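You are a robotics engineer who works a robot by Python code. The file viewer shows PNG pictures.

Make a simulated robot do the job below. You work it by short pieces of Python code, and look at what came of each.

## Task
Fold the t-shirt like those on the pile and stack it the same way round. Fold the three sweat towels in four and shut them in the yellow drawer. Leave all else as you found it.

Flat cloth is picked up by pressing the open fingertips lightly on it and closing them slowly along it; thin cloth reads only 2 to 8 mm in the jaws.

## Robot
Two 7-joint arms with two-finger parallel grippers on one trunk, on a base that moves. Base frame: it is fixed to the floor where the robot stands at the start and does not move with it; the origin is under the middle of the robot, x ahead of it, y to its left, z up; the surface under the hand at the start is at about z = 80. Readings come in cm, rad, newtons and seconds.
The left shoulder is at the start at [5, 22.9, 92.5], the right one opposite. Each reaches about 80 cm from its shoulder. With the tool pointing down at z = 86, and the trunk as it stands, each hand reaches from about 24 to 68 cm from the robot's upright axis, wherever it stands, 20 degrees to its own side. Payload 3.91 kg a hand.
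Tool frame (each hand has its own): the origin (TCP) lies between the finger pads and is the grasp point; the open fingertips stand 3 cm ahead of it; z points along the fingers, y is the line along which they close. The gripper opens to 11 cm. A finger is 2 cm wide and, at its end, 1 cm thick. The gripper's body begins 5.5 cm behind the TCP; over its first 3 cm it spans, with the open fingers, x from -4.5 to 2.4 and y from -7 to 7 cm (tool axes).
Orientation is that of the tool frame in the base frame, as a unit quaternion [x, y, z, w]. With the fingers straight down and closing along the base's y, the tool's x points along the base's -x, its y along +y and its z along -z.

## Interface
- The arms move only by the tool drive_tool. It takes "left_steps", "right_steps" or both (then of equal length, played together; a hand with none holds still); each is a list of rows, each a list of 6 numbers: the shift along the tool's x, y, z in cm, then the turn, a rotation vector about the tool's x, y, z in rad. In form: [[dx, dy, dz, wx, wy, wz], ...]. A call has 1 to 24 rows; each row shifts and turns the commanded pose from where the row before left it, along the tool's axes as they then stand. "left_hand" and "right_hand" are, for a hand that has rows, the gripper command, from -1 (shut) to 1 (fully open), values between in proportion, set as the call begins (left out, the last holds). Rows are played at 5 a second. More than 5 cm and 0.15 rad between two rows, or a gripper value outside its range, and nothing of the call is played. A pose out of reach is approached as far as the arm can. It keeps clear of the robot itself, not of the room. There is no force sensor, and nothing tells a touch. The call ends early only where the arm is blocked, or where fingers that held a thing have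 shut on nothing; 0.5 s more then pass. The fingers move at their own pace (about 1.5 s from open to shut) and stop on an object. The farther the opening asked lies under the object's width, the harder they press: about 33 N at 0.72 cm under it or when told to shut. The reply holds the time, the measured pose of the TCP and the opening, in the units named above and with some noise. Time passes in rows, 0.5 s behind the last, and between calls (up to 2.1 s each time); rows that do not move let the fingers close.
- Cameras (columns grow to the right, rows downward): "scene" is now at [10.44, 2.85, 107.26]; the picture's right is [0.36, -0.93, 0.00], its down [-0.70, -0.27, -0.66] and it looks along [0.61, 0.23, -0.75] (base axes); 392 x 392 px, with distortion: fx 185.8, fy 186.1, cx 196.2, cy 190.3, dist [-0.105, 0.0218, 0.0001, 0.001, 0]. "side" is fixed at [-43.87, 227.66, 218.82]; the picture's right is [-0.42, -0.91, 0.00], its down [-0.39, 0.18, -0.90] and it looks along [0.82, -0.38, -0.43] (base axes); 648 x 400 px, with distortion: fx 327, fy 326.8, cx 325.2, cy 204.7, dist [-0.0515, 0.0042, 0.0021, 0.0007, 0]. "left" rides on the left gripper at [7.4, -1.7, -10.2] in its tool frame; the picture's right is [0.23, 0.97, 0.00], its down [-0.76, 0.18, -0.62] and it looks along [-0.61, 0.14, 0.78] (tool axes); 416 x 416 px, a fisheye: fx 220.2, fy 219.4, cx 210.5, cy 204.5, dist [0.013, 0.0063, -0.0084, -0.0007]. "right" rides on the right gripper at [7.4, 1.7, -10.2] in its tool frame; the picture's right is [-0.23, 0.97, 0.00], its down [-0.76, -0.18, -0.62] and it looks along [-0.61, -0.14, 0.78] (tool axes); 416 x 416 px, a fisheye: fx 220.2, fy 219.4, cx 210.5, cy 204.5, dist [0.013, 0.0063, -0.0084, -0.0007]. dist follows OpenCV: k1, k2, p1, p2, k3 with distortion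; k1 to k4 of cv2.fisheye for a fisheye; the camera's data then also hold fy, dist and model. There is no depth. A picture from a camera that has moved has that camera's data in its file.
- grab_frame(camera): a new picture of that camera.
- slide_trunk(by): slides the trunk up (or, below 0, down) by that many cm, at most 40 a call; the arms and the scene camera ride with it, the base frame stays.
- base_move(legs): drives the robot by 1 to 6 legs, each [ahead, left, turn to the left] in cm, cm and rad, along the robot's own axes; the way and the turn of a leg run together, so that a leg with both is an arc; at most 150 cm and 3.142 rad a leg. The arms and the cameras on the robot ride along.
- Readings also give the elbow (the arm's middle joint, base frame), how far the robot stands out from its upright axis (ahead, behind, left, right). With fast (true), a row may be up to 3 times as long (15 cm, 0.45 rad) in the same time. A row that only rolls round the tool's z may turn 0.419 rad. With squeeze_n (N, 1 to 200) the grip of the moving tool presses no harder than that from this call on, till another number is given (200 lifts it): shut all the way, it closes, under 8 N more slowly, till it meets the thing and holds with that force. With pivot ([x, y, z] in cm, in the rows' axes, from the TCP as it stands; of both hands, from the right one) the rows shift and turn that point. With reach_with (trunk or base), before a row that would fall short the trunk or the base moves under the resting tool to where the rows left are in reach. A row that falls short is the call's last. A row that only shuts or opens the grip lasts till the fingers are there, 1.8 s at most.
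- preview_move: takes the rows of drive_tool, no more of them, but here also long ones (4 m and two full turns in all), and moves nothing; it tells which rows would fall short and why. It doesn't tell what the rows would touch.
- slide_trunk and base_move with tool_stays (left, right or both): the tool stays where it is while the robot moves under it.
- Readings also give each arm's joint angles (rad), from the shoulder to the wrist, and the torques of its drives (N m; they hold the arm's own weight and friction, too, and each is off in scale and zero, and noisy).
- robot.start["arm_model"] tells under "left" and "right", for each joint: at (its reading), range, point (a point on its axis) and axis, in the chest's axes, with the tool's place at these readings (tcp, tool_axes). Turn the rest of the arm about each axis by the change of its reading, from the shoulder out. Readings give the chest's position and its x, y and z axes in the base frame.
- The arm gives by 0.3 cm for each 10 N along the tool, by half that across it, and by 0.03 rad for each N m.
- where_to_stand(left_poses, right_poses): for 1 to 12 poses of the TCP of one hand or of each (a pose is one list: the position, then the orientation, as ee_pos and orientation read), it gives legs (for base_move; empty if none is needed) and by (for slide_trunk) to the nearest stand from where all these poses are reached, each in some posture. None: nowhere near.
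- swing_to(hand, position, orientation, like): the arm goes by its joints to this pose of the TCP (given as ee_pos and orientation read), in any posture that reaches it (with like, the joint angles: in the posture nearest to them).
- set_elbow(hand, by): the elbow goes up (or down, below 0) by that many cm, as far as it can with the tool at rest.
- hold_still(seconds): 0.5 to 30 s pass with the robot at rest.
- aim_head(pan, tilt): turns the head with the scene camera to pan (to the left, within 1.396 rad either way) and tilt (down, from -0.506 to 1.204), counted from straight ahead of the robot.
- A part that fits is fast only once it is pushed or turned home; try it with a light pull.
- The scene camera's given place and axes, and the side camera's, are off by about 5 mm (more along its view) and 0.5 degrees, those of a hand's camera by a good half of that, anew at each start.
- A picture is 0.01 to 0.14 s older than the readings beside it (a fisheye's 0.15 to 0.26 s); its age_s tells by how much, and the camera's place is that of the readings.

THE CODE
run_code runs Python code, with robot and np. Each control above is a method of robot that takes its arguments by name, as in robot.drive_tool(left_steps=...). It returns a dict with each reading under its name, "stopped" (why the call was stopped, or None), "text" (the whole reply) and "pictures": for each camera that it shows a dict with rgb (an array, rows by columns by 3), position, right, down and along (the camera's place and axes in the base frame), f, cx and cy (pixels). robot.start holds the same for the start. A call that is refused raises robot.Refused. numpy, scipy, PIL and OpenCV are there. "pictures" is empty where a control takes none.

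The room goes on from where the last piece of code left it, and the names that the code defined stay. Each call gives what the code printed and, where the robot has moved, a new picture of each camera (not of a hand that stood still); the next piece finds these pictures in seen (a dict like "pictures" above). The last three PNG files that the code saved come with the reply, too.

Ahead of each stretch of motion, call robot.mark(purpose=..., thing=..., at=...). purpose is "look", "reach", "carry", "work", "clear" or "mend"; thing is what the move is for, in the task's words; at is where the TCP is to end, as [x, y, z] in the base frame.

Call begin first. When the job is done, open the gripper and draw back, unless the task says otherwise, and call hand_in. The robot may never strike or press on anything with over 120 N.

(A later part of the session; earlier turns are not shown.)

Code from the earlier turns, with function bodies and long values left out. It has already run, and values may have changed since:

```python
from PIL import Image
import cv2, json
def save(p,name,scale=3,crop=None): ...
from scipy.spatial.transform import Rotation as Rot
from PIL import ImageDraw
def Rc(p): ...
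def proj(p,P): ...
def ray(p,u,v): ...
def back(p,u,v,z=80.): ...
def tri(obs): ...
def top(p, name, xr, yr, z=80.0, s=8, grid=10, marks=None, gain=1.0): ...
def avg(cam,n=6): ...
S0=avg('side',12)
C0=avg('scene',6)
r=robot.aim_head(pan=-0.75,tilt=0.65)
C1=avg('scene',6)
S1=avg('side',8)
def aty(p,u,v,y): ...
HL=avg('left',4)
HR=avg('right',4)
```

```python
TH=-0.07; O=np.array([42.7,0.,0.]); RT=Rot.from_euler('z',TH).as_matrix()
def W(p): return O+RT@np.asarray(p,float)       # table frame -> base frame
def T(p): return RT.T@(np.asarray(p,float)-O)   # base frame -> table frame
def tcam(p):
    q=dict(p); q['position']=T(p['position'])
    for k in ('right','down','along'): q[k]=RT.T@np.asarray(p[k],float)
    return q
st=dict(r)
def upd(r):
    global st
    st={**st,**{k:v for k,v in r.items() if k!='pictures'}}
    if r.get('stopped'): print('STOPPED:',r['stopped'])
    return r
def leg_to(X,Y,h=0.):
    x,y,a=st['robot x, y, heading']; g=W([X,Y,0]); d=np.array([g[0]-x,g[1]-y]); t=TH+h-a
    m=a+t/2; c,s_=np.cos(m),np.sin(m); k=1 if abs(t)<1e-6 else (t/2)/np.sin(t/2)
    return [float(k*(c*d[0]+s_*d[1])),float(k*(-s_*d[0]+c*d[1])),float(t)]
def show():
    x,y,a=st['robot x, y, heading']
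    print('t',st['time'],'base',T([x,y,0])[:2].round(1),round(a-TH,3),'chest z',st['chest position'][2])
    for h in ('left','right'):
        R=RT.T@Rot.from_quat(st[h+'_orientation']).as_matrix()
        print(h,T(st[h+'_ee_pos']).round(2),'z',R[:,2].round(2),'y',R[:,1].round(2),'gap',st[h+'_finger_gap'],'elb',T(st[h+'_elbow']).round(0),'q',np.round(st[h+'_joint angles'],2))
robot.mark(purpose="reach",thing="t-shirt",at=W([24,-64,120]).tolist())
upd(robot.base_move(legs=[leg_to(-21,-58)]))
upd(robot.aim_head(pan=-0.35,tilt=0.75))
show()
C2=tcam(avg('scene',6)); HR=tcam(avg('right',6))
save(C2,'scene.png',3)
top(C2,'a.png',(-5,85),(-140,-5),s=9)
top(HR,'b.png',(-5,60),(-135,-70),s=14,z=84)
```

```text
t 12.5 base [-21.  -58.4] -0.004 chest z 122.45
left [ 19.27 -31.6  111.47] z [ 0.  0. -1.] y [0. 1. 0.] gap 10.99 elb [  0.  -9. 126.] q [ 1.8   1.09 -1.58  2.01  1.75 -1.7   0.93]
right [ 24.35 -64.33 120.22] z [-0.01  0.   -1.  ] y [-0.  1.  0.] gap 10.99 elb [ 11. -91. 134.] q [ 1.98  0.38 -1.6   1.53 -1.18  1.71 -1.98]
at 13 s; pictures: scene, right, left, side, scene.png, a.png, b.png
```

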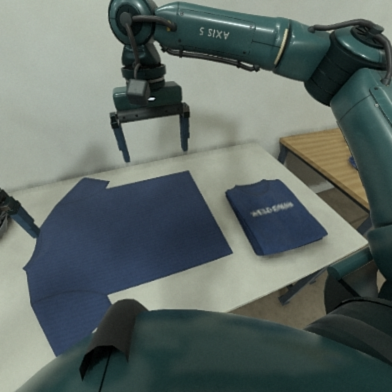

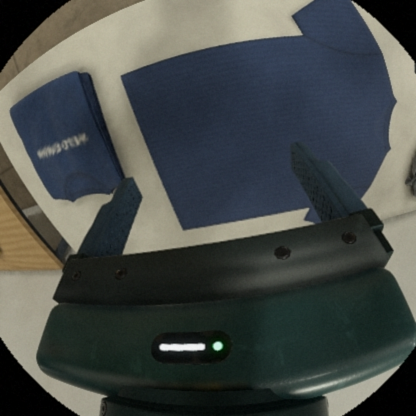

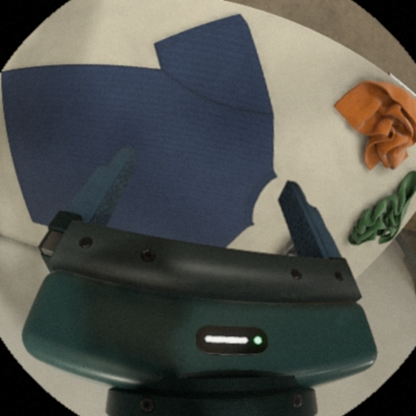

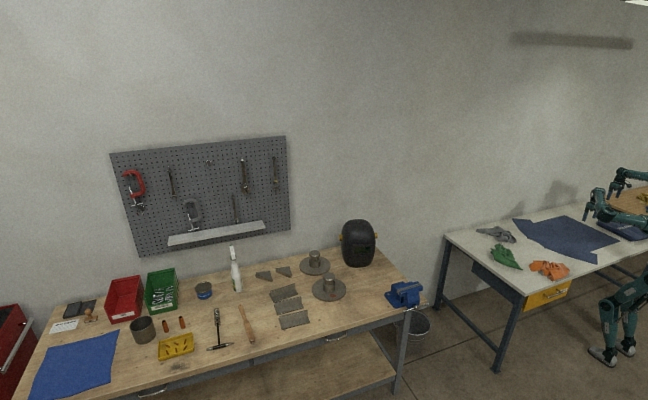

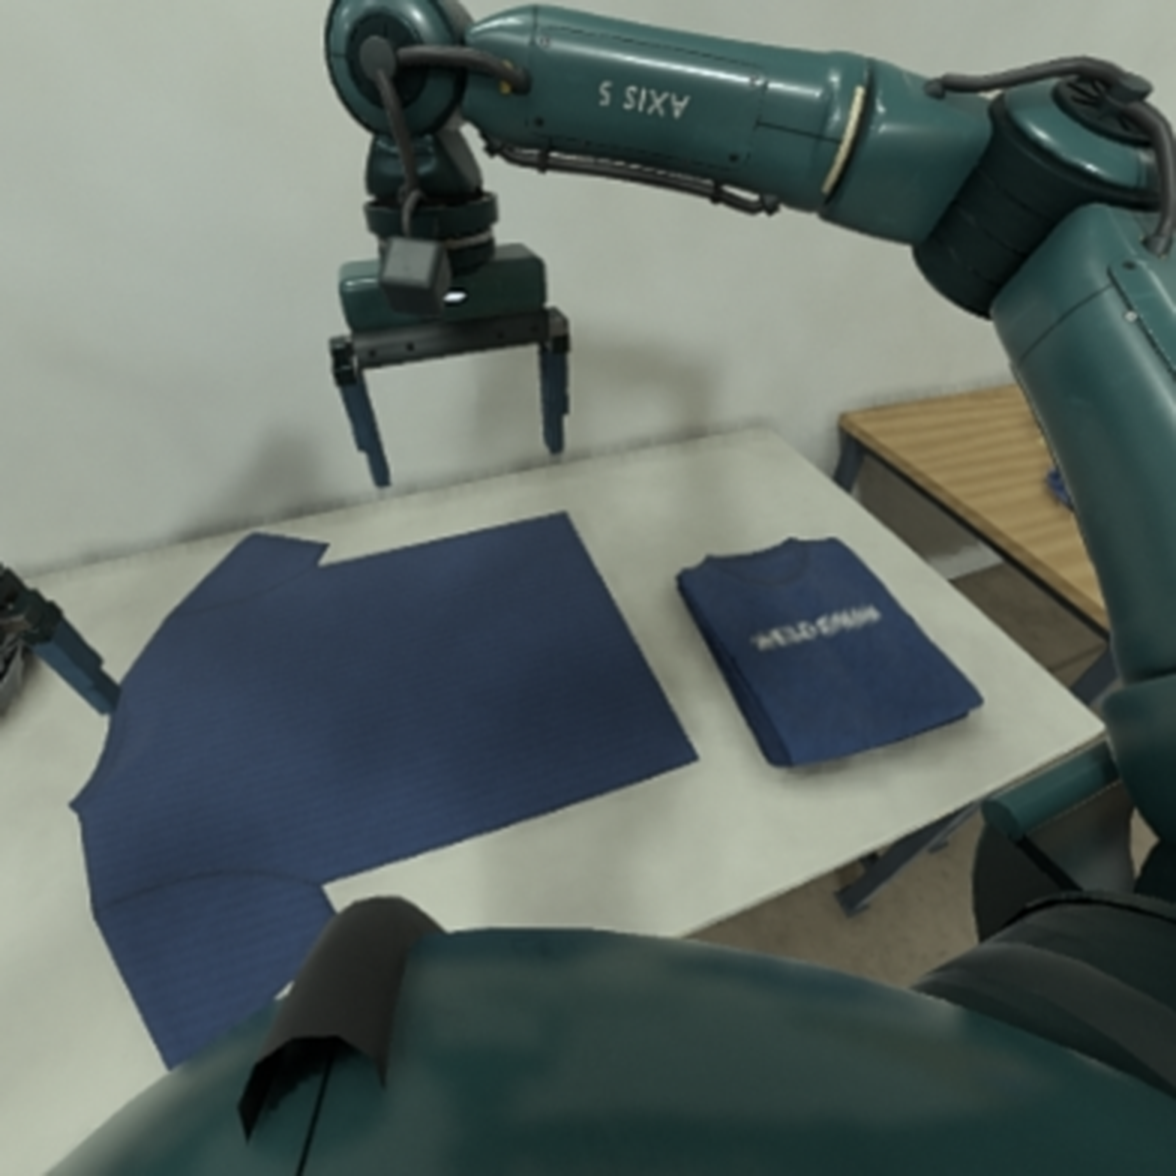

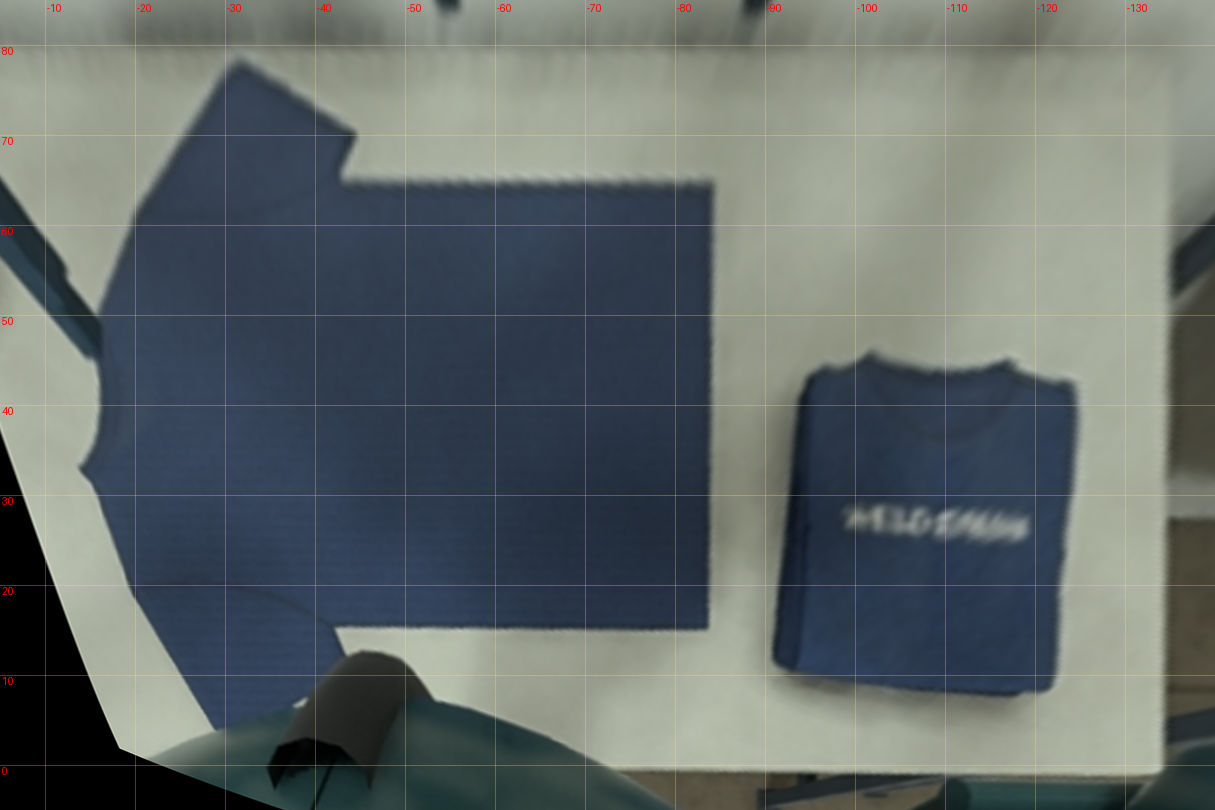

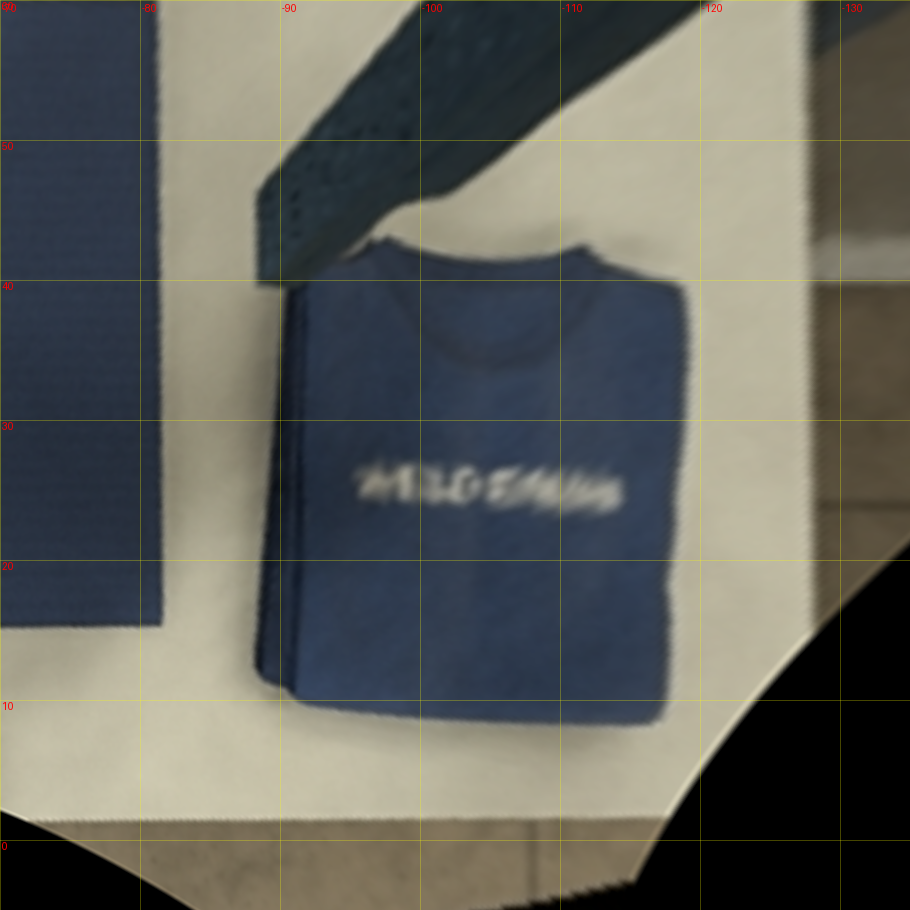

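```python
HL=tcam(avg('left',6))
save(C2,'a.png',9,(215,170,340,270))
save(HR,'b.png',7,(0,55,150,215))
top(HL,'c.png',(-5,60),(-90,10),s=11)
print(HL['position'],HR['position'],C2['position'])
```

```text
[ 11.86616568 -33.27152855 121.73      ] [ 17.18690785 -62.69143002 130.6       ] [ -9.88292145 -61.21114575 138.05      ]
at 13 s; pictures: a.png, b.png, c.png
```

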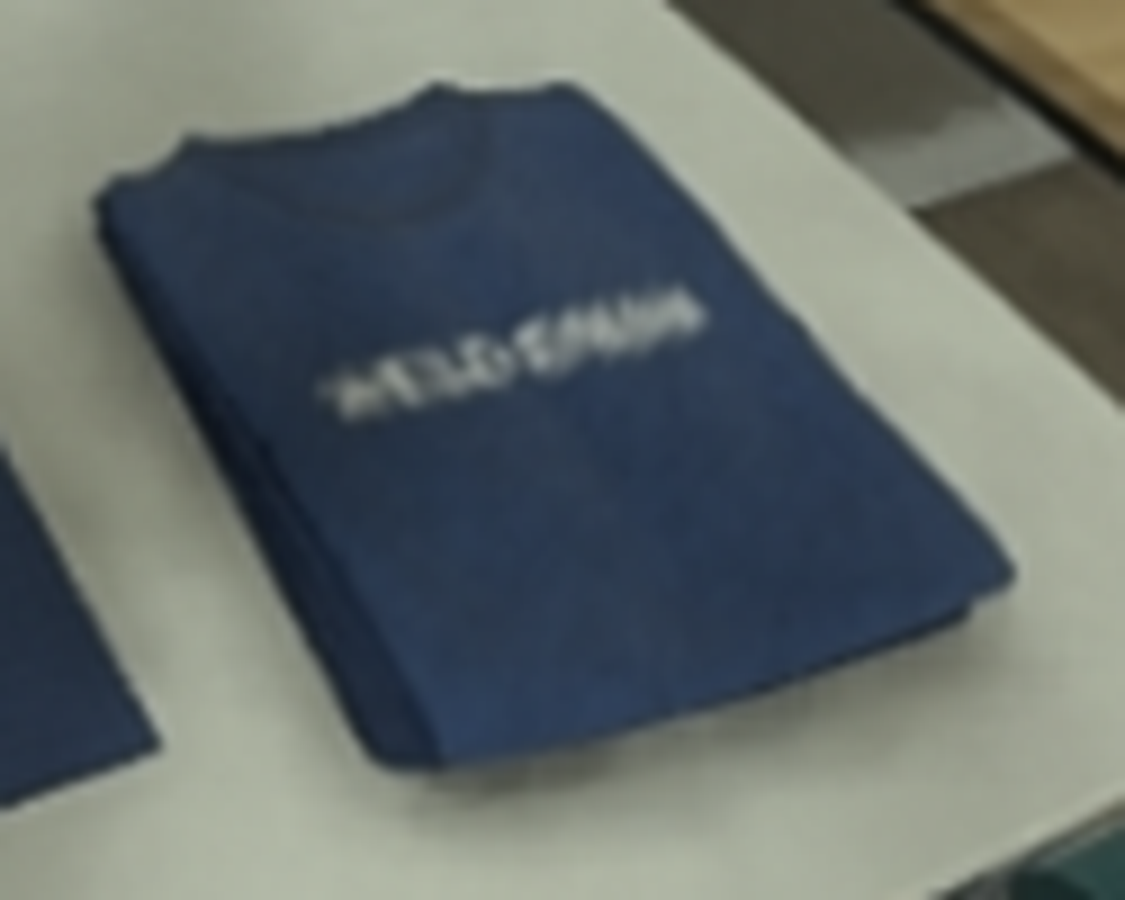

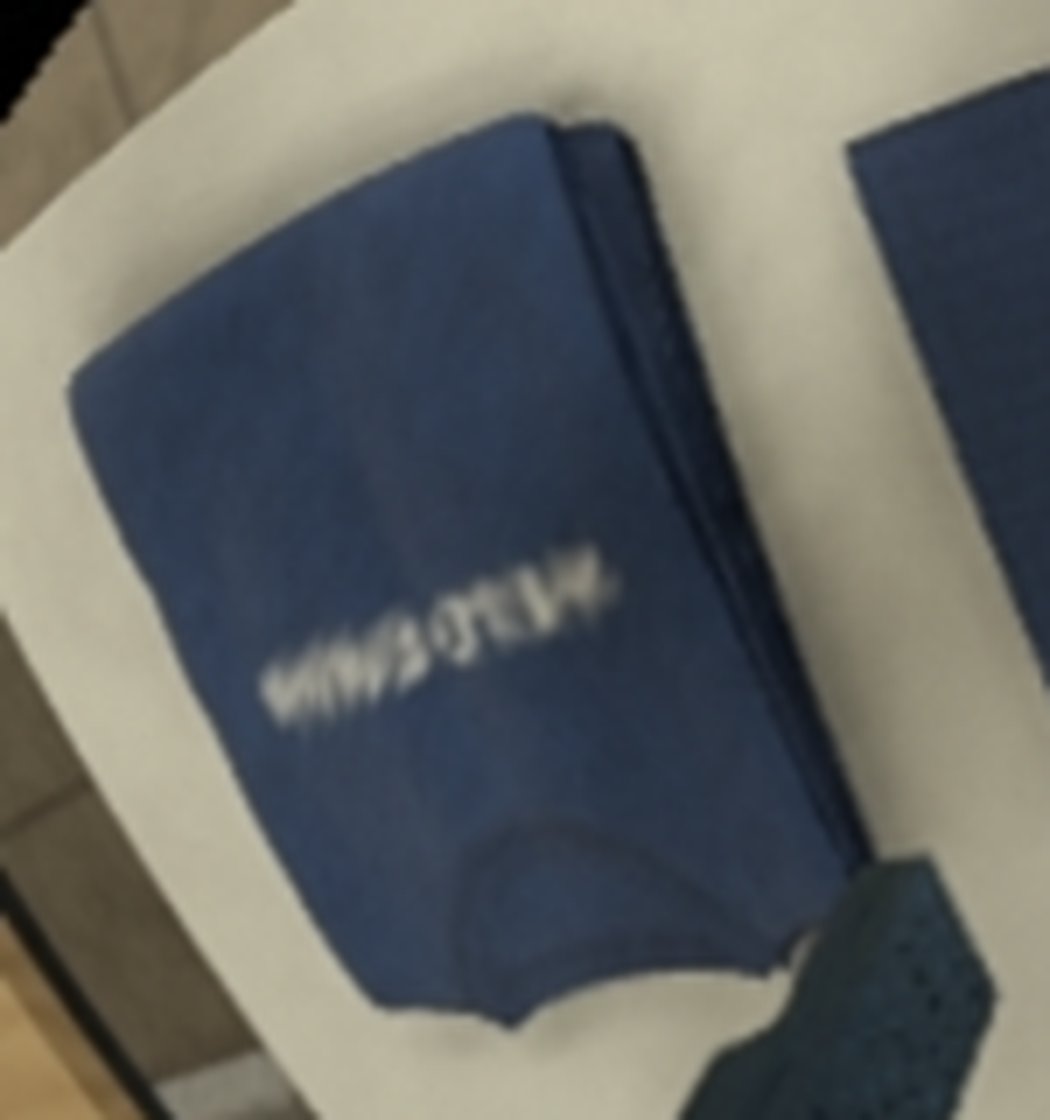

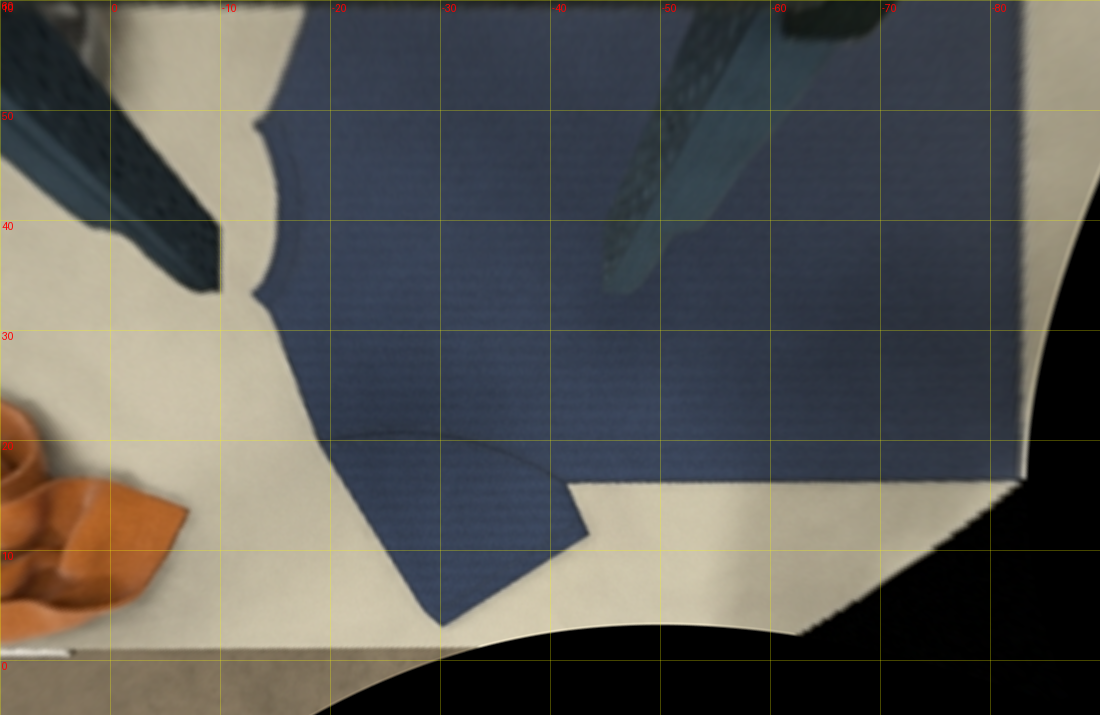

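```python
def px(x,y,s,ox=0,oy=0): return (ox+x/s-.5,oy+y/s-.5)
for n,a,b in [('hem',(160,747),(847,148)),('neckR',(437,86),(513,1028)),('neckL',(188,135),(768,975)),('nearR',(1015,577),(70,390)),('nearL',(445,765),(545,120)),('farR',(575,85),(380,1005)),('botL',(375,762),(625,130))]:
    X,e=tri([(C2,*px(*a,9,215,170)),(HR,*px(*b,7,0,55))]); print(n,X.round(1),e)
print('hem 3', back(HL,*proj(HL,[16.4,-83.2,80])))
for n,PL,PR in [('armpit',[16,-41.5,80],None)]: pass
top(HR,'a.png',(-5,70),(-95,-5),s=11)
# fingertips
def toolpts(h):
    R=RT.T@Rot.from_quat(st[h+'_orientation']).as_matrix(); p=T(st[h+'_ee_pos']); g=st[h+'_finger_gap']/2
    return [p+R@np.array([x,s*(g+t),3]) for s in (-1,1) for x in (-1,1) for t in (0,1)]
def overlay(p,pts,name,scale=3,crop=None):
    save(p,name,scale,crop); I=Image.open(name); D=ImageDraw.Draw(I); ox,oy=(crop[:2] if crop else (0,0))
    for P in pts:
        u,v=proj(p,P); u=(u+.5-ox)*scale; v=(v+.5-oy)*scale; D.ellipse([u-2,v-2,u+2,v+2],fill=(255,0,255))
    I.save(name)
overlay(HL,toolpts('left'),'b.png',4,(60,100,360,260))
overlay(C2,toolpts('right')+toolpts('left'),'c.png',5,(0,80,230,260))
```

```text
hem [ 15.2 -83.4  79.8] [array([-0.6,  0.3]), array([-0.9,  0.4])]
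neckR [  45.2 -117.1   79.2] [array([-0.4,  0.6]), array([-0.7,  0.8])]
neckL [  45.2 -100.9   80.4] [array([-0.8,  0.8]), array([-1.4,  1. ])]
nearR [   8.1 -120.8   80.7] [array([0., 0.]), array([-0.,  0.])]
nearL [  9.9 -92.4  81.6] [array([-0.1,  0.1]), array([-0.1,  0.1])]
farR [  41.3 -123.2   80.6] [array([-0.5,  0.7]), array([-0.8,  0.9])]
botL [ 11.5 -90.6  80.4] [array([-0.4,  0.3]), array([-0.6,  0.3])]
hem 3 [ 16.40568771 -83.19522407  80.        ]
at 13 s; pictures: a.png, b.png, c.png
```

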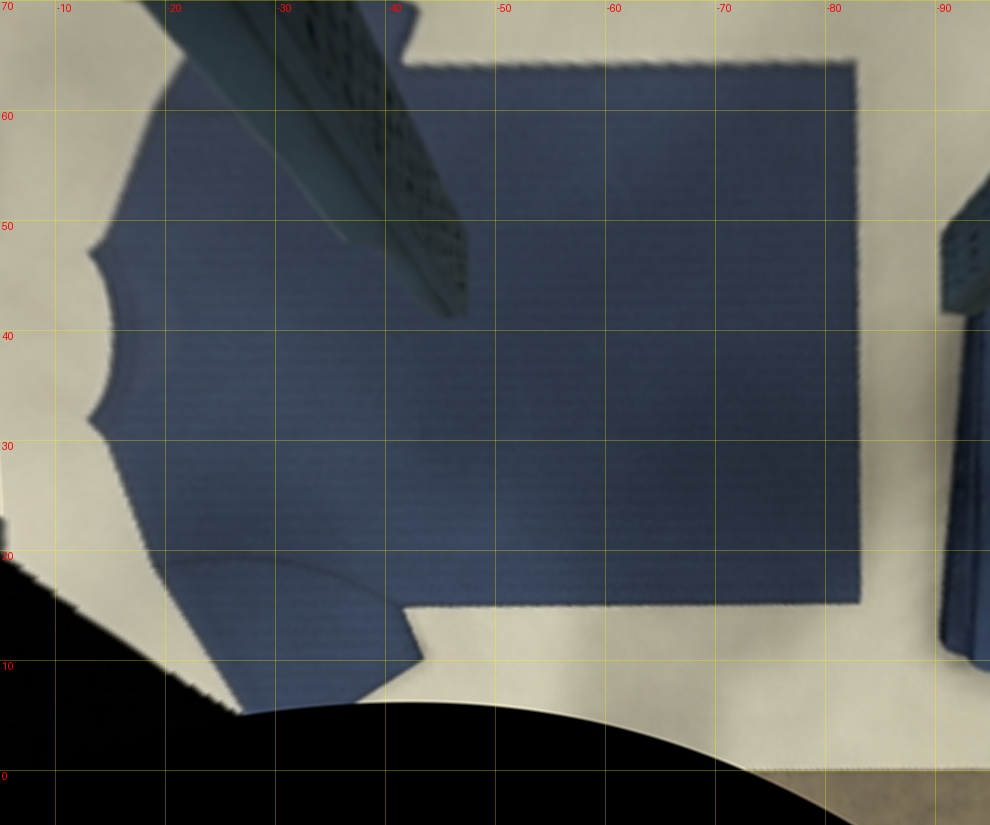

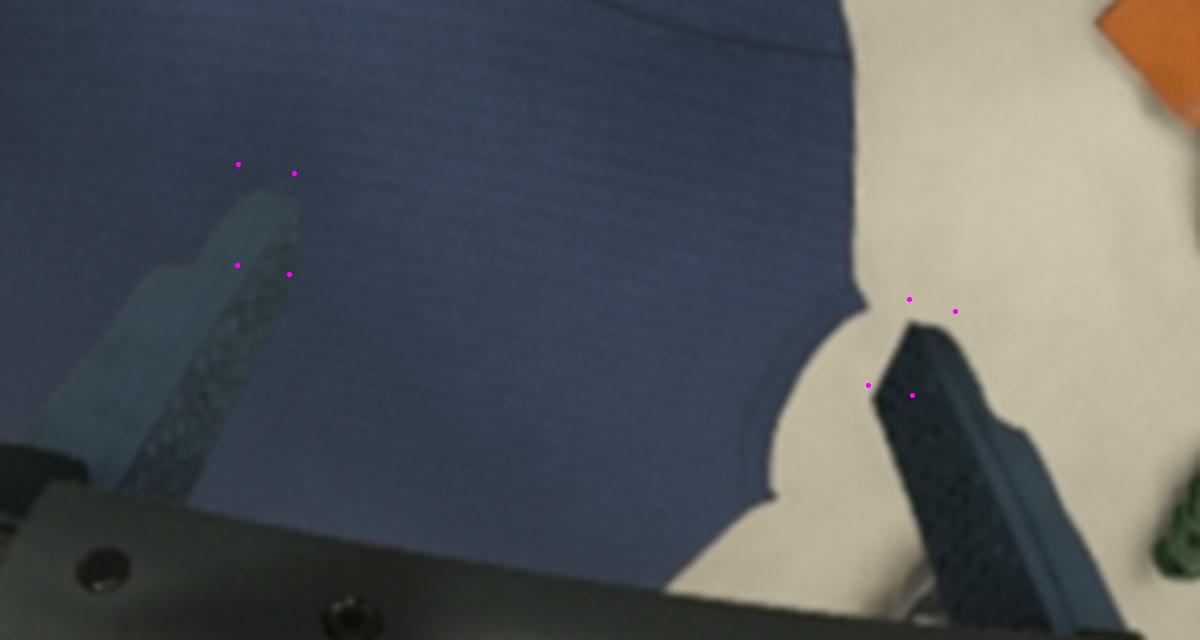

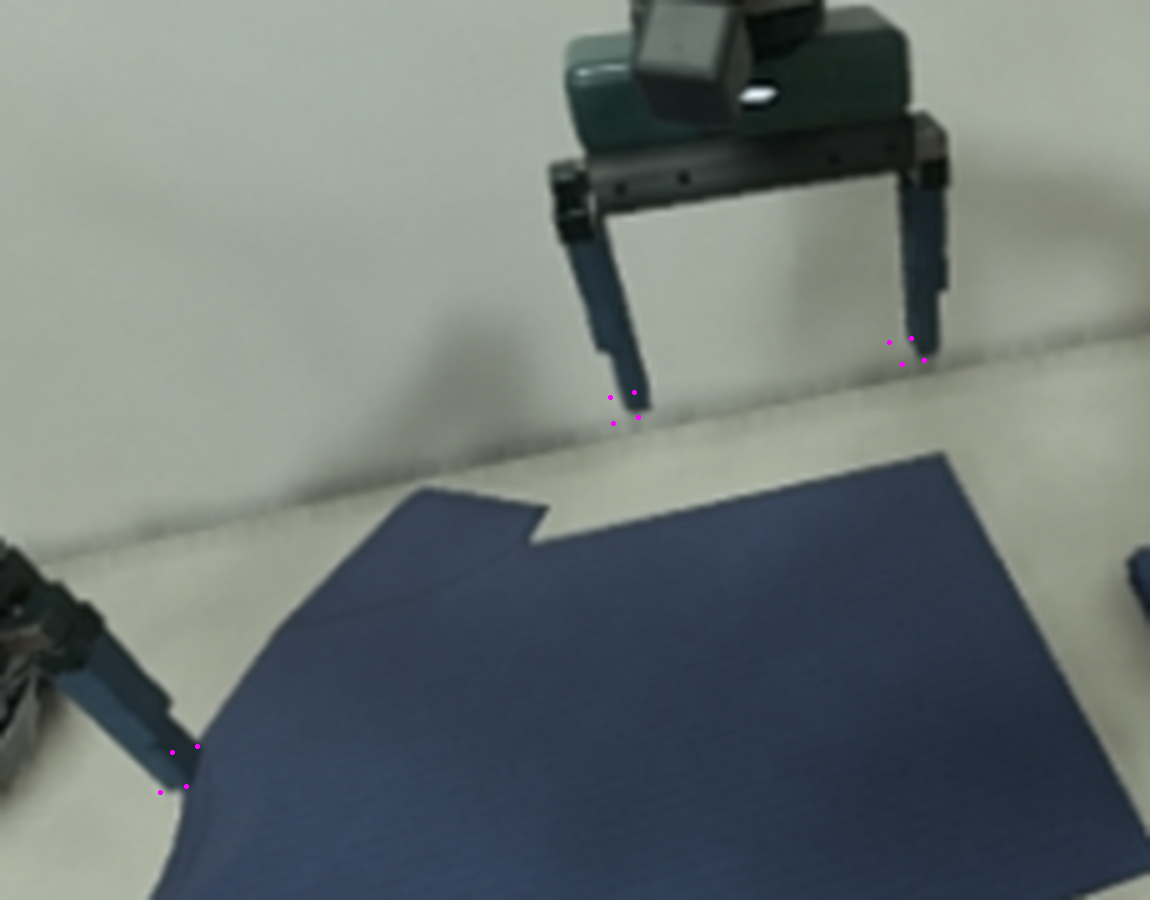

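```python
from scipy.spatial.transform import Slerp
from scipy.interpolate import PchipInterpolator
R0=np.diag([-1.,1,-1]); ZT=80.
def ori(pitch=0,yaw=0,side=0):
    # pitch>0: fingers lean ahead (along yaw); side>0: fingers lean to the left; degrees, table frame
    return (Rot.from_euler('z',yaw,degrees=True)*Rot.from_euler('x',side,degrees=True)*Rot.from_euler('y',-pitch,degrees=True)).as_matrix()@R0
def cur(h):
    R=RT.T@Rot.from_quat(st[h+'_orientation']).as_matrix(); return T(st[h+'_ee_pos'])+3*R[:,2],R   # fingertip point
def gap(g): return float(np.clip(g/11*2-1,-1,1))
def dense(h,keys,n=60):
    p,R=cur(h); P=np.array([p]+[k[0] for k in keys],float); Rs=[R]
    for k in keys: Rs.append(Rs[-1] if k[1] is None else k[1])
    t=np.arange(len(P)); u=np.linspace(0,len(P)-1,n*(len(P)-1)+1)
    Pd=PchipInterpolator(t,P)(u) if len(P)>2 else P[0]+u[:,None]*(P[1]-P[0])
    Rd=Slerp(t,Rot.from_matrix(Rs))(u)
    return Pd-3*Rd.as_matrix()[:,:,2],Rd
def plan(L=None,R=None,v=3.5,w=0.13,nmin=1,ease=True):
    D={h:dense(h,k) for h,k in (('left',L),('right',R)) if k}
    c=np.max([np.maximum(np.linalg.norm(np.diff(P,axis=0),axis=1)/v,(Q[:-1].inv()*Q[1:]).magnitude()/w) for P,Q in D.values()],0)+1e-6
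    s=np.r_[0,np.cumsum(c)]; n=max(nmin,int(np.ceil(s[-1])))
    wts=np.ones(n)
    if ease and n>=3: wts=np.r_[.5,np.ones(n-1),.5]
    tt=np.r_[0,np.cumsum(wts)]/wts.sum()*s[-1]; idx=np.interp(tt,s,np.arange(len(s)))
    out={}
    for h,(P,Q) in D.items():
        k=np.arange(len(P)); Pi=np.stack([np.interp(idx,k,P[:,j]) for j in range(3)],1); Qi=Slerp(k,Q)(np.clip(idx,0,k[-1]))
        out[h]=[[float(x) for x in np.r_[Qi[i].inv().apply(Pi[i+1]-Pi[i]),(Qi[i].inv()*Qi[i+1]).as_rotvec()]] for i in range(len(idx)-1)]
    return out
def prev(L=None,R=None,**kw):
    o=plan(L,R,**kw); n=len(next(iter(o.values())))
    if n>24: o=plan(L,R,v=kw.get('v',3.5)*n/22,w=kw.get('w',.13)*n/22)
    r=robot.preview_move(**{h+'_steps':x for h,x in o.items()}); print(n,'rows;',r['text'][:700]); return r
def go(L=None,R=None,gl=None,gr=None,sq=None,hold=0,extra={},**kw):
    o=plan(L,R,**kw)
    for h in o: o[h]+= [[0.]*6]*hold
    n=len(next(iter(o.values())))
    for i in range(0,n,24):
        a={h+'_steps':x[i:i+24] for h,x in o.items()}
        if i==0:
            if gl is not None: a['left_hand']=gap(gl)
            if gr is not None: a['right_hand']=gap(gr)
            if sq is not None: a['squeeze_n']=sq
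        r=upd(robot.drive_tool(**a,**extra))
        if r['stopped']: print(r['text'][:400]); break
    return r
def tips():
    for h in ('left','right'):
        p,R=cur(h); print(h,'tip',p.round(2),'z',R[:,2].round(2),'y',R[:,1].round(2),'gap',st[h+'_finger_gap'],'tq',st[h+'_joint torques'])
def mark(purpose,thing,p): robot.mark(purpose=purpose,thing=thing,at=[float(x) for x in W(p)])
AM=robot.start['arm_model']
def fk(h,q):
    m=AM[h]; R=np.eye(3); t=np.zeros(3); pts=[];ax=[]
    for i in range(7):
        p=R@np.array(m['point'][i])+t; a=R@np.array(m['axis'][i]); a/=np.linalg.norm(a); pts.append(p); ax.append(a)
        Q=Rot.from_rotvec(a*(q[i]-m['at'][i])).as_matrix(); R=Q@R; t=Q@(t-p)+p
    return R@np.array(m['tcp'])+t,R@np.array(m['tool_axes']).T,np.array(pts),np.array(ax)
def force(h,t0):
    tcp,R,pts,ax=fk(h,st[h+'_joint angles']); tip=tcp+3*R[:,2]
    J=np.cross(ax,(tip-pts)/100); d=np.array(st[h+'_joint torques'])-np.array(t0)
    return (-np.linalg.lstsq(J,d,rcond=None)[0]).round(1)
prev(L=[([5.5,-31.7,84],ori(35)),([5.5,-31.7,80.5],None)],R=[([16.6,-79.7,84],ori(35)),([16.6,-79.7,80.5],None)])
```

```text
14 rows; left hand would fall short: row 8, 9, 10, 11, 12, 13 (row 8: joint 4 at its end (1 is at the shoulder); short by 2.4 cm and 0.052 rad; another posture of the arm reaches the last pose; with reach_with the robot looks for a place from which the rows are in reach)
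right hand would fall short: row 13, 14 (row 13: joint 5 at its end (1 is at the shoulder); short by 2.3 cm and 0.052 rad; another posture of the arm reaches the last pose; with reach_with the robot looks for a place from which the rows are in reach)
at 13 s; pictures: scene, side
```

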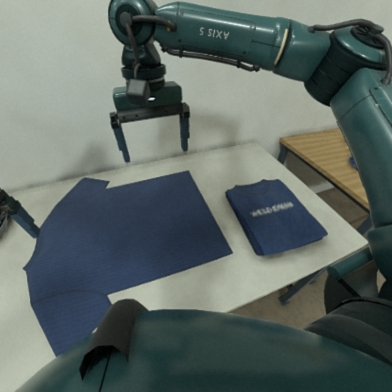

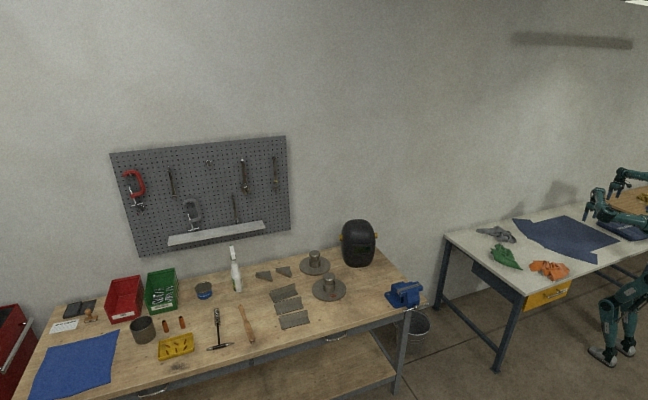

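```python
from scipy.optimize import least_squares
def chest(base=None,zc=None):
    if base is None:
        x,y,a=st['robot x, y, heading']; c=T(st['chest position']); a=a-TH
    else: c=np.array([base[0],base[1],st['chest position'][2]]); a=base[2] if len(base)>2 else 0
    if zc is not None: c[2]=zc
    return c,Rot.from_euler('z',a).as_matrix()
def ik(h,tip,R,q0,base=None,zc=None,wq=.3):
    c,A=chest(base,zc); p=A.T@(np.asarray(tip,float)-3*R[:,2]-c); Rr=A.T@R; rg=np.array(AM[h]['range']); lo,hi=rg[:,0]+.06,rg[:,1]-.06
    q0=np.clip(q0,lo+1e-4,hi-1e-4)
    def f(q):
        t,Q,_,_=fk(h,q); return np.r_[(t-p)*3,Rot.from_matrix(Q@Rr.T).as_rotvec()*60,wq*(q-q0)]
    s=least_squares(f,q0,bounds=(lo,hi)); t,Q,pts,_=fk(h,s.x)
    return s.x,np.linalg.norm(t-p),Rot.from_matrix(Q@Rr.T).magnitude(),A@pts[3]+c
for h in ('left','right'):
    q=np.array(st[h+'_joint angles'])
    for q4 in (0.035,0.3,0.6,2.3,2.45,2.513):
        q[3]=q4; _,_,pts,_=fk(h,q); print(h,q4,np.linalg.norm(pts[5]-pts[1]).round(1),end='; ')
    print()
for h,keys in (('left',[([5.5,-31.7,84],ori(25)),([5.5,-31.7,80],None)]),('right',[([16.6,-79.7,84],ori(35)),([16.6,-79.7,80],None)])):
    P,Q=dense(h,keys,5); q=np.array(st[h+'_joint angles'])
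    for p,R in zip(P,Q.as_matrix()):
        q,e,er,el=ik(h,p+3*R[:,2],R,q); print(h,(p+3*R[:,2]).round(1),q.round(2),round(e,2),round(er,3),el.round(0))
```

```text
left 0.035 61.1; left 0.3 60.9; left 0.6 59.5; left 2.3 28.6; left 2.45 24.5; left 2.513 22.7; 
right 0.035 61.1; right 0.3 60.9; right 0.6 59.5; right 2.3 28.6; right 2.45 24.5; right 2.513 22.7; 
left [ 19.3 -31.6 108.5] [ 1.8   1.09 -1.58  2.01  1.75 -1.7   0.94] 0.0 0.0 [  0.  -9. 126.]
left [ 15.2 -31.6 101.7] [ 1.69  1.24 -1.66  2.28  1.54 -1.52  1.04] 0.0 0.0 [ -4.  -7. 124.]
left [ 11.5 -31.7  95.5] [ 1.52  1.34 -1.76  2.45  1.22 -1.36  1.16] 0.1 0.004 [ -7.  -6. 122.]
left [  8.4 -31.7  90.3] [ 0.98  1.37 -1.47  2.45  0.93 -1.27  1.18] 1.76 0.065 [ -9.  -5. 118.]
left [  6.3 -31.7  86.3] [ 0.22  1.34 -0.96  2.45  0.56 -1.19  1.2 ] 2.37 0.057 [-13.  -6. 114.]
left [  5.5 -31.7  84. ] [-0.33  1.22 -0.57  2.45  0.24 -1.14  1.18] 1.94 0.023 [-18.  -7. 111.]
left [  5.5 -31.7  82.7] [-0.47  1.12 -0.44  2.45  0.19 -1.16  1.09] 0.92 0.009 [-20.  -8. 109.]
left [  5.5 -31.7  81.6] [-0.48  1.11 -0.45  2.45  0.15 -1.17  1.1 ] 0.01 0.0 [-21.  -8. 109.]
left [  5.5 -31.7  80.7] [-0.48  1.09 -0.47  2.43  0.13 -1.15  1.09] 0.0 0.0 [-21.  -8. 108.]
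left [  5.5 -31.7  80.2] [-0.48  1.08 -0.48  2.41  0.12 -1.14  1.09] 0.0 0.0 [-21.  -8. 108.]
left [  5.5 -31.7  80. ] [-0.48  1.07 -0.48  2.4   0.12 -1.13  1.08] 0.0 0.0 [-21.  -9. 108.]
right [ 24.3 -64.3 117.2] [ 1.98  0.38 -1.6   1.53 -1.18  1.71 -1.98] 0.0 0.0 [ 11. -91. 134.]
right [ 22.  -68.9 107.9] [ 1.88  0.61 -1.69  1.93 -1.43  1.5  -1.84] 0.0 0.0 [  9. -97. 130.]
right [ 19.9 -73.1  99.3] [ 1.74  0.78 -1.83  2.18 -1.79  1.35 -1.72] 0.0 0.0 [   7. -102.  126.]
right [ 18.2 -76.5  92.1] [ 1.57  0.91 -1.97  2.31 -2.22  1.25 -1.6 ] 0.0 0.0 [   4. -105.  122.]
right [ 17.  -78.8  86.8] [ 1.4   0.98 -2.07  2.32 -2.64  1.19 -1.48] 0.0 0.0 [   2. -106.  118.]
right [ 16.6 -79.7  84. ] [ 1.48  0.89 -2.3   2.29 -2.8   1.15 -1.27] 0.62 0.074 [   4. -104.  119.]
right [ 16.6 -79.7  82.7] [ 1.5   0.83 -2.36  2.25 -2.8   1.13 -1.21] 0.74 0.09 [   6. -103.  120.]
right [ 16.6 -79.7  81.6] [ 1.52  0.77 -2.42  2.22 -2.8   1.11 -1.14] 0.83 0.102 [   7. -102.  120.]
right [ 16.6 -79.7  80.7] [ 1.55  0.71 -2.47  2.19 -2.8   1.1  -1.08] 0.89 0.111 [   8. -101.  120.]
right [ 16.6 -79.7  80.2] [ 1.55  0.68 -2.51  2.18 -2.8   1.09 -1.04] 0.92 0.116 [   9. -100.  120.]
right [ 16.6 -79.7  80. ] [ 1.55  0.67 -2.51  2.17 -2.8   1.09 -1.04] 0.94 0.118 [   9. -100.  120.]
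at 13 s; pictures: none, as the robot has not moved
```

```python
def pose(tip,R):
    return [float(x) for x in W(np.asarray(tip,float)-3*R[:,2])],[float(x) for x in Rot.from_matrix(RT@R).as_quat()]
q,e,er,el=ik('right',[16.6,-79.7,93],ori(30),np.array([1.5,.8,-1.7,2.2,1.0,-1.3,1.4])); print(q.round(2),e,er,el.round(0))
mark("reach","t-shirt hem corner",[15,-79.7,85])
p_,o_=pose([16.6,-79.7,93],ori(30))
upd(robot.swing_to(hand='right',position=p_,orientation=o_,like=[float(x) for x in q])); show()
L=[([7,-31.7,88],ori(5)),([5.5,-31.7,82.5],ori(15))]; R=[([16.6,-79.7,87],ori(30)),([16.6,-79.7,82.5],None)]
r=prev(L,R)
```

```text
[ 1.4   1.1  -1.87  2.45  0.64 -1.3   1.53] 0.32339912851536334 0.00887286187591232 [  -1. -108.  119.]
t 16.9 base [-21.  -58.4] -0.004 chest z 122.38
left [ 19.26 -31.61 111.47] z [ 0.  0. -1.] y [0. 1. 0.] gap 10.99 elb [  0.  -9. 126.] q [ 1.8   1.09 -1.58  2.01  1.75 -1.7   0.93]
right [ 15.01 -79.73  95.58] z [ 0.5   0.   -0.87] y [0. 1. 0.] gap 10.99 elb [  -1. -108.  118.] q [ 1.33  1.12 -1.8   2.47  0.62 -1.32  1.52]
10 rows; every row is in reach
at 17 s; pictures: scene, right, side
```

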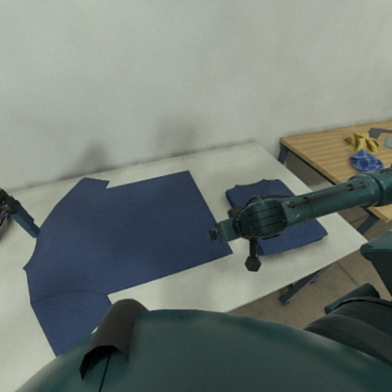

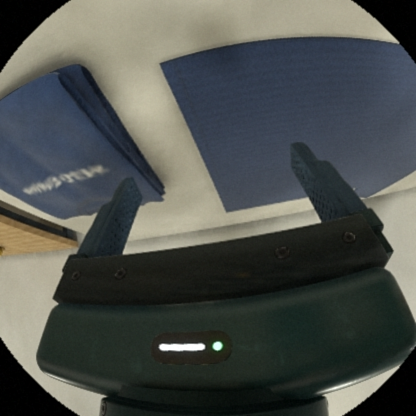

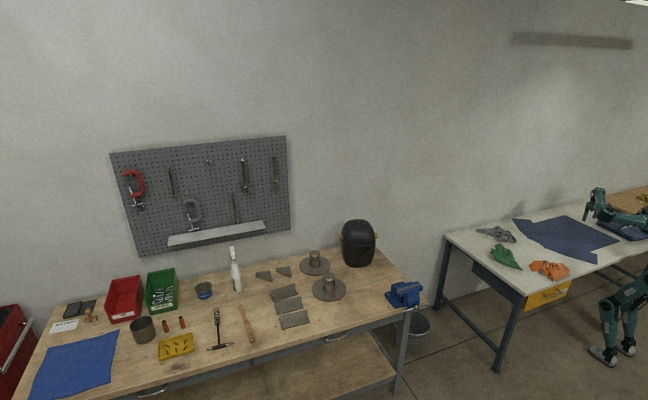

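```python
HR1=tcam(avg('right',4)); HL0=HL; HR0=HR
mark("reach","t-shirt near sleeve and hem corner",[5,-31.7,83])
go(L,R,gl=5,gr=5); show(); tips()
HL=tcam(avg('left',4)); HR=tcam(avg('right',4))
top(HL,'a.png',(-3,17),(-45,-20),s=30,grid=2,marks=[cur('left')[0]])
top(HR,'b.png',(8,28),(-92,-67),s=30,grid=2,marks=[cur('right')[0]])
top(HR1,'c.png',(8,28),(-92,-67),s=30,grid=2,marks=[cur('right')[0]])
```

```text
t 19.3 base [-21.  -58.4] -0.004 chest z 122.42
left [  4.74 -31.67  85.36] z [ 0.26 -0.   -0.97] y [-0.  1. -0.] gap 4.97 elb [ -8.  -6. 117.] q [ 1.11  1.31 -2.01  2.44  0.47 -1.1   1.47]
right [ 15.18 -79.67  85.08] z [ 0.5  -0.   -0.87] y [-0.  1. -0.] gap 4.99 elb [  -0. -106.  114.] q [ 1.1   1.01 -1.92  2.24  0.31 -1.17  1.62]
left tip [  5.51 -31.67  82.46] z [ 0.26 -0.   -0.97] y [-0.  1. -0.] gap 4.97 tq [5.15, 3.91, 2.65, 3.75, -0.1, 0.12, -0.05]
right tip [ 16.68 -79.67  82.48] z [ 0.5  -0.   -0.87] y [-0.  1. -0.] gap 4.99 tq [7.09, 3.16, 4.07, 2.76, -0.34, 0.03, -0.08]
at 19 s; pictures: scene, right, left, side, a.png, b.png, c.png
```

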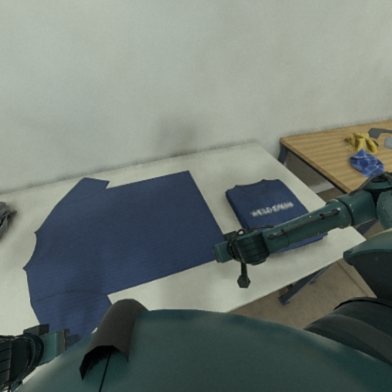

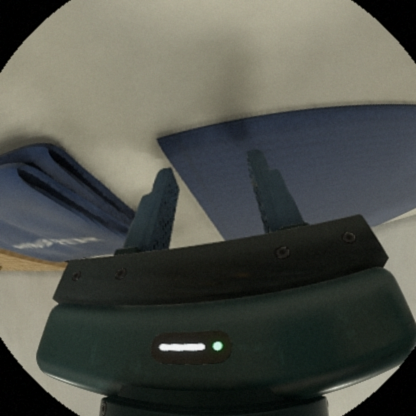

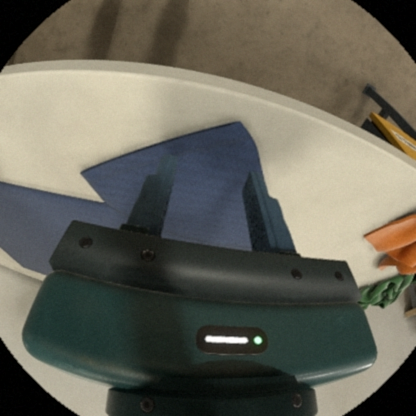

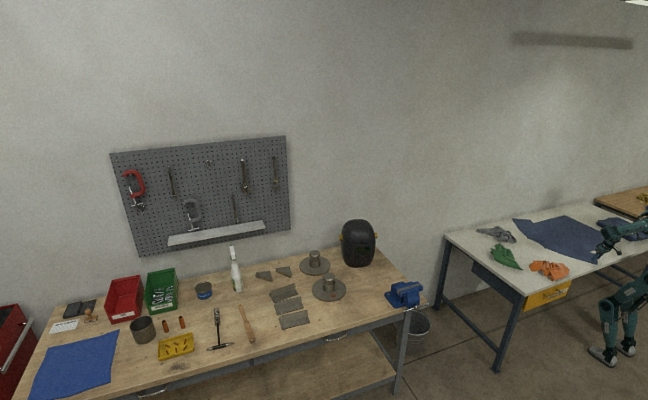

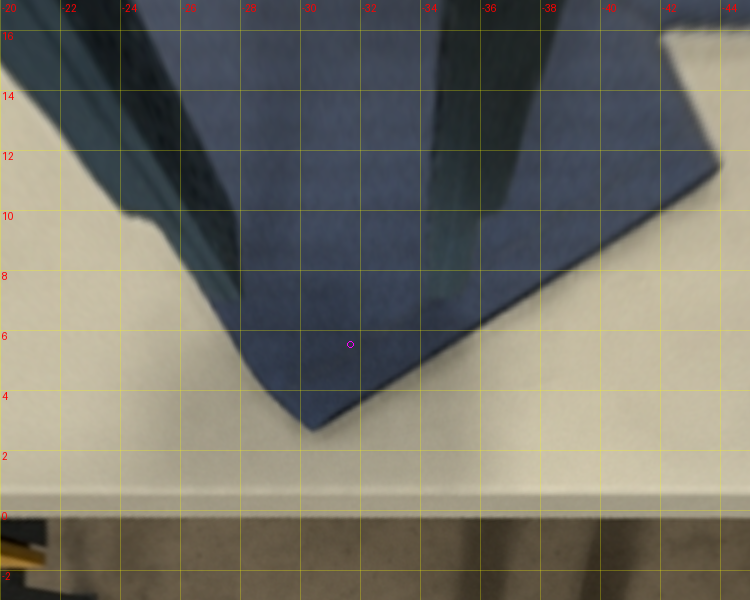

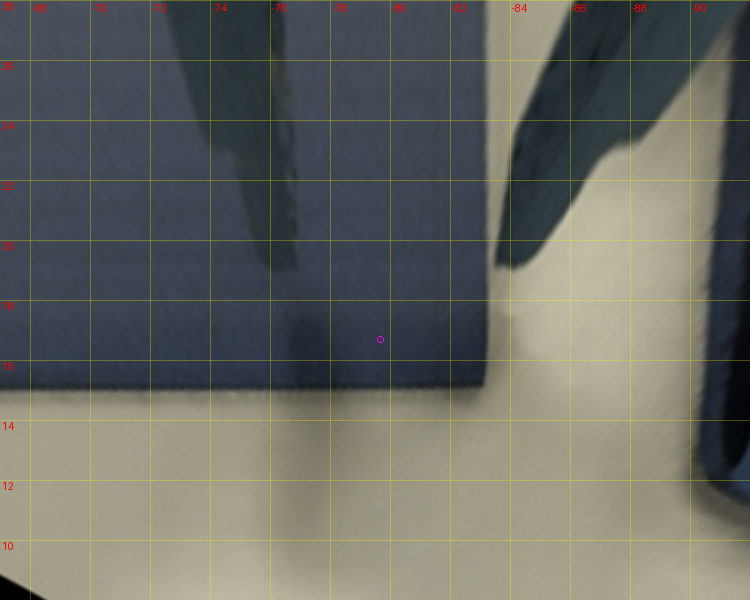

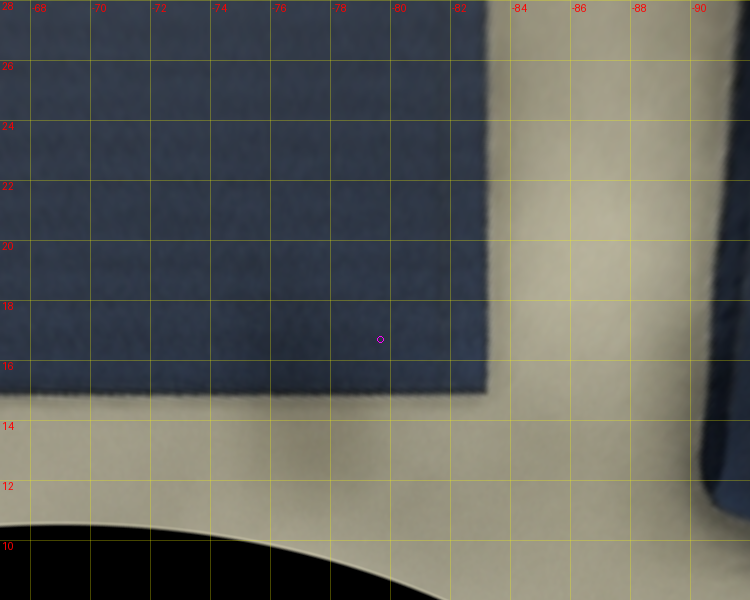

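```python
t0={h:st[h+'_joint torques'] for h in ('left','right')}
go([([5.7,-31.8,80.2],ori(15))],[([16.5,-79.6,80.35],ori(30))],v=0.8); tips()
print(force('left',t0['left']),force('right',t0['right']))
```

```text
left tip [  5.63 -31.8   80.4 ] z [ 0.26  0.   -0.97] y [-0.  1.  0.] gap 4.97 tq [4.7, 3.72, 1.83, 2.99, 0.04, 0.13, -0.01]
right tip [ 16.49 -79.64  80.54] z [ 0.5  -0.   -0.87] y [ 0.01  1.   -0.  ] gap 4.99 tq [6.5, 2.16, 3.37, 2.55, -0.27, -0.06, 0.02]
[-0.4  0.1  3.9] [-0.9 -1.6  3.5]
at 20 s; pictures: scene, right, left, side
```

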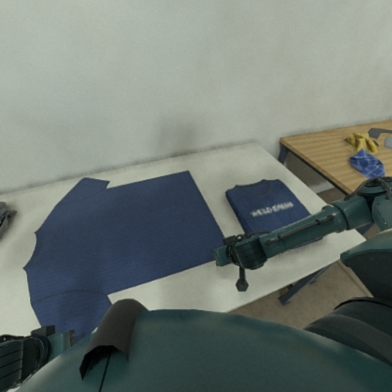

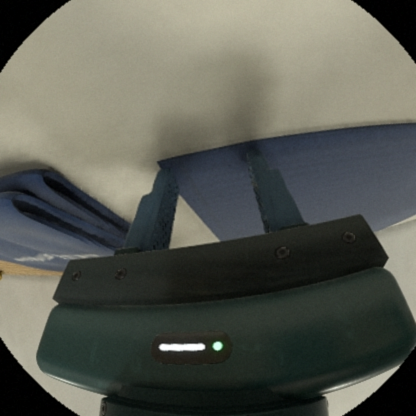

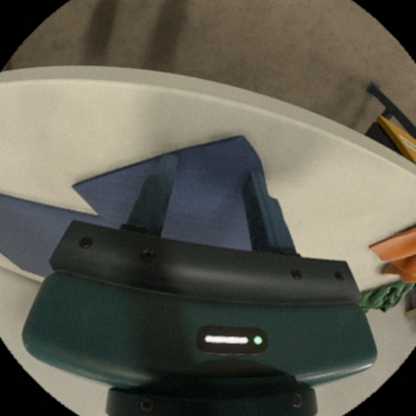

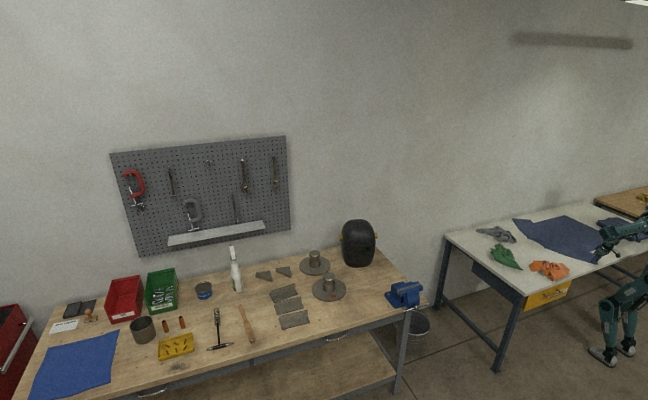

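```python
mark("work","t-shirt",[15,-78,83])
upd(robot.drive_tool(left_steps=[[0,-.1,0,0,0,0]]*6+[[0]*6]*3,right_steps=[[0,.3,0,0,0,0]]*6+[[0]*6]*3,left_hand=-1,right_hand=-1,squeeze_n=7)); tips()
print(force('left',t0['left']),force('right',t0['right']))
def hands(n=3,crop=(110,70,330,260),s=4):
    global HL,HR
    HL=tcam(avg('left',n)); HR=tcam(avg('right',n))
    ims=[Image.fromarray(p['rgb']).crop(crop) for p in (HL,HR)]; w,h=ims[0].size
    I=Image.new('RGB',(2*w,h)); I.paste(ims[0],(0,0)); I.paste(ims[1],(w,0)); I=I.resize((int(2*w*s),int(h*s)),Image.LANCZOS)
    I=Image.fromarray((255*(np.asarray(I)/255.)**.75).astype(np.uint8)); I.save('hands.png')
hands(s=3.5)
```

```text
left tip [  5.7  -32.47  80.39] z [ 0.26 -0.   -0.97] y [ 0.  1. -0.] gap 0.41 tq [4.8, 4.09, 1.85, 3.04, 0.05, -0.14, -0.03]
right tip [ 16.53 -77.84  80.55] z [ 0.5  -0.   -0.86] y [0.01 1.   0.  ] gap 0.46 tq [7.25, 2.29, 3.01, 2.95, -0.27, -0.1, 0.01]
[ 0.1 -0.8  2.4] [ 0.2 -1.1  1.2]
at 24 s; pictures: scene, right, left, side, hands.png
```

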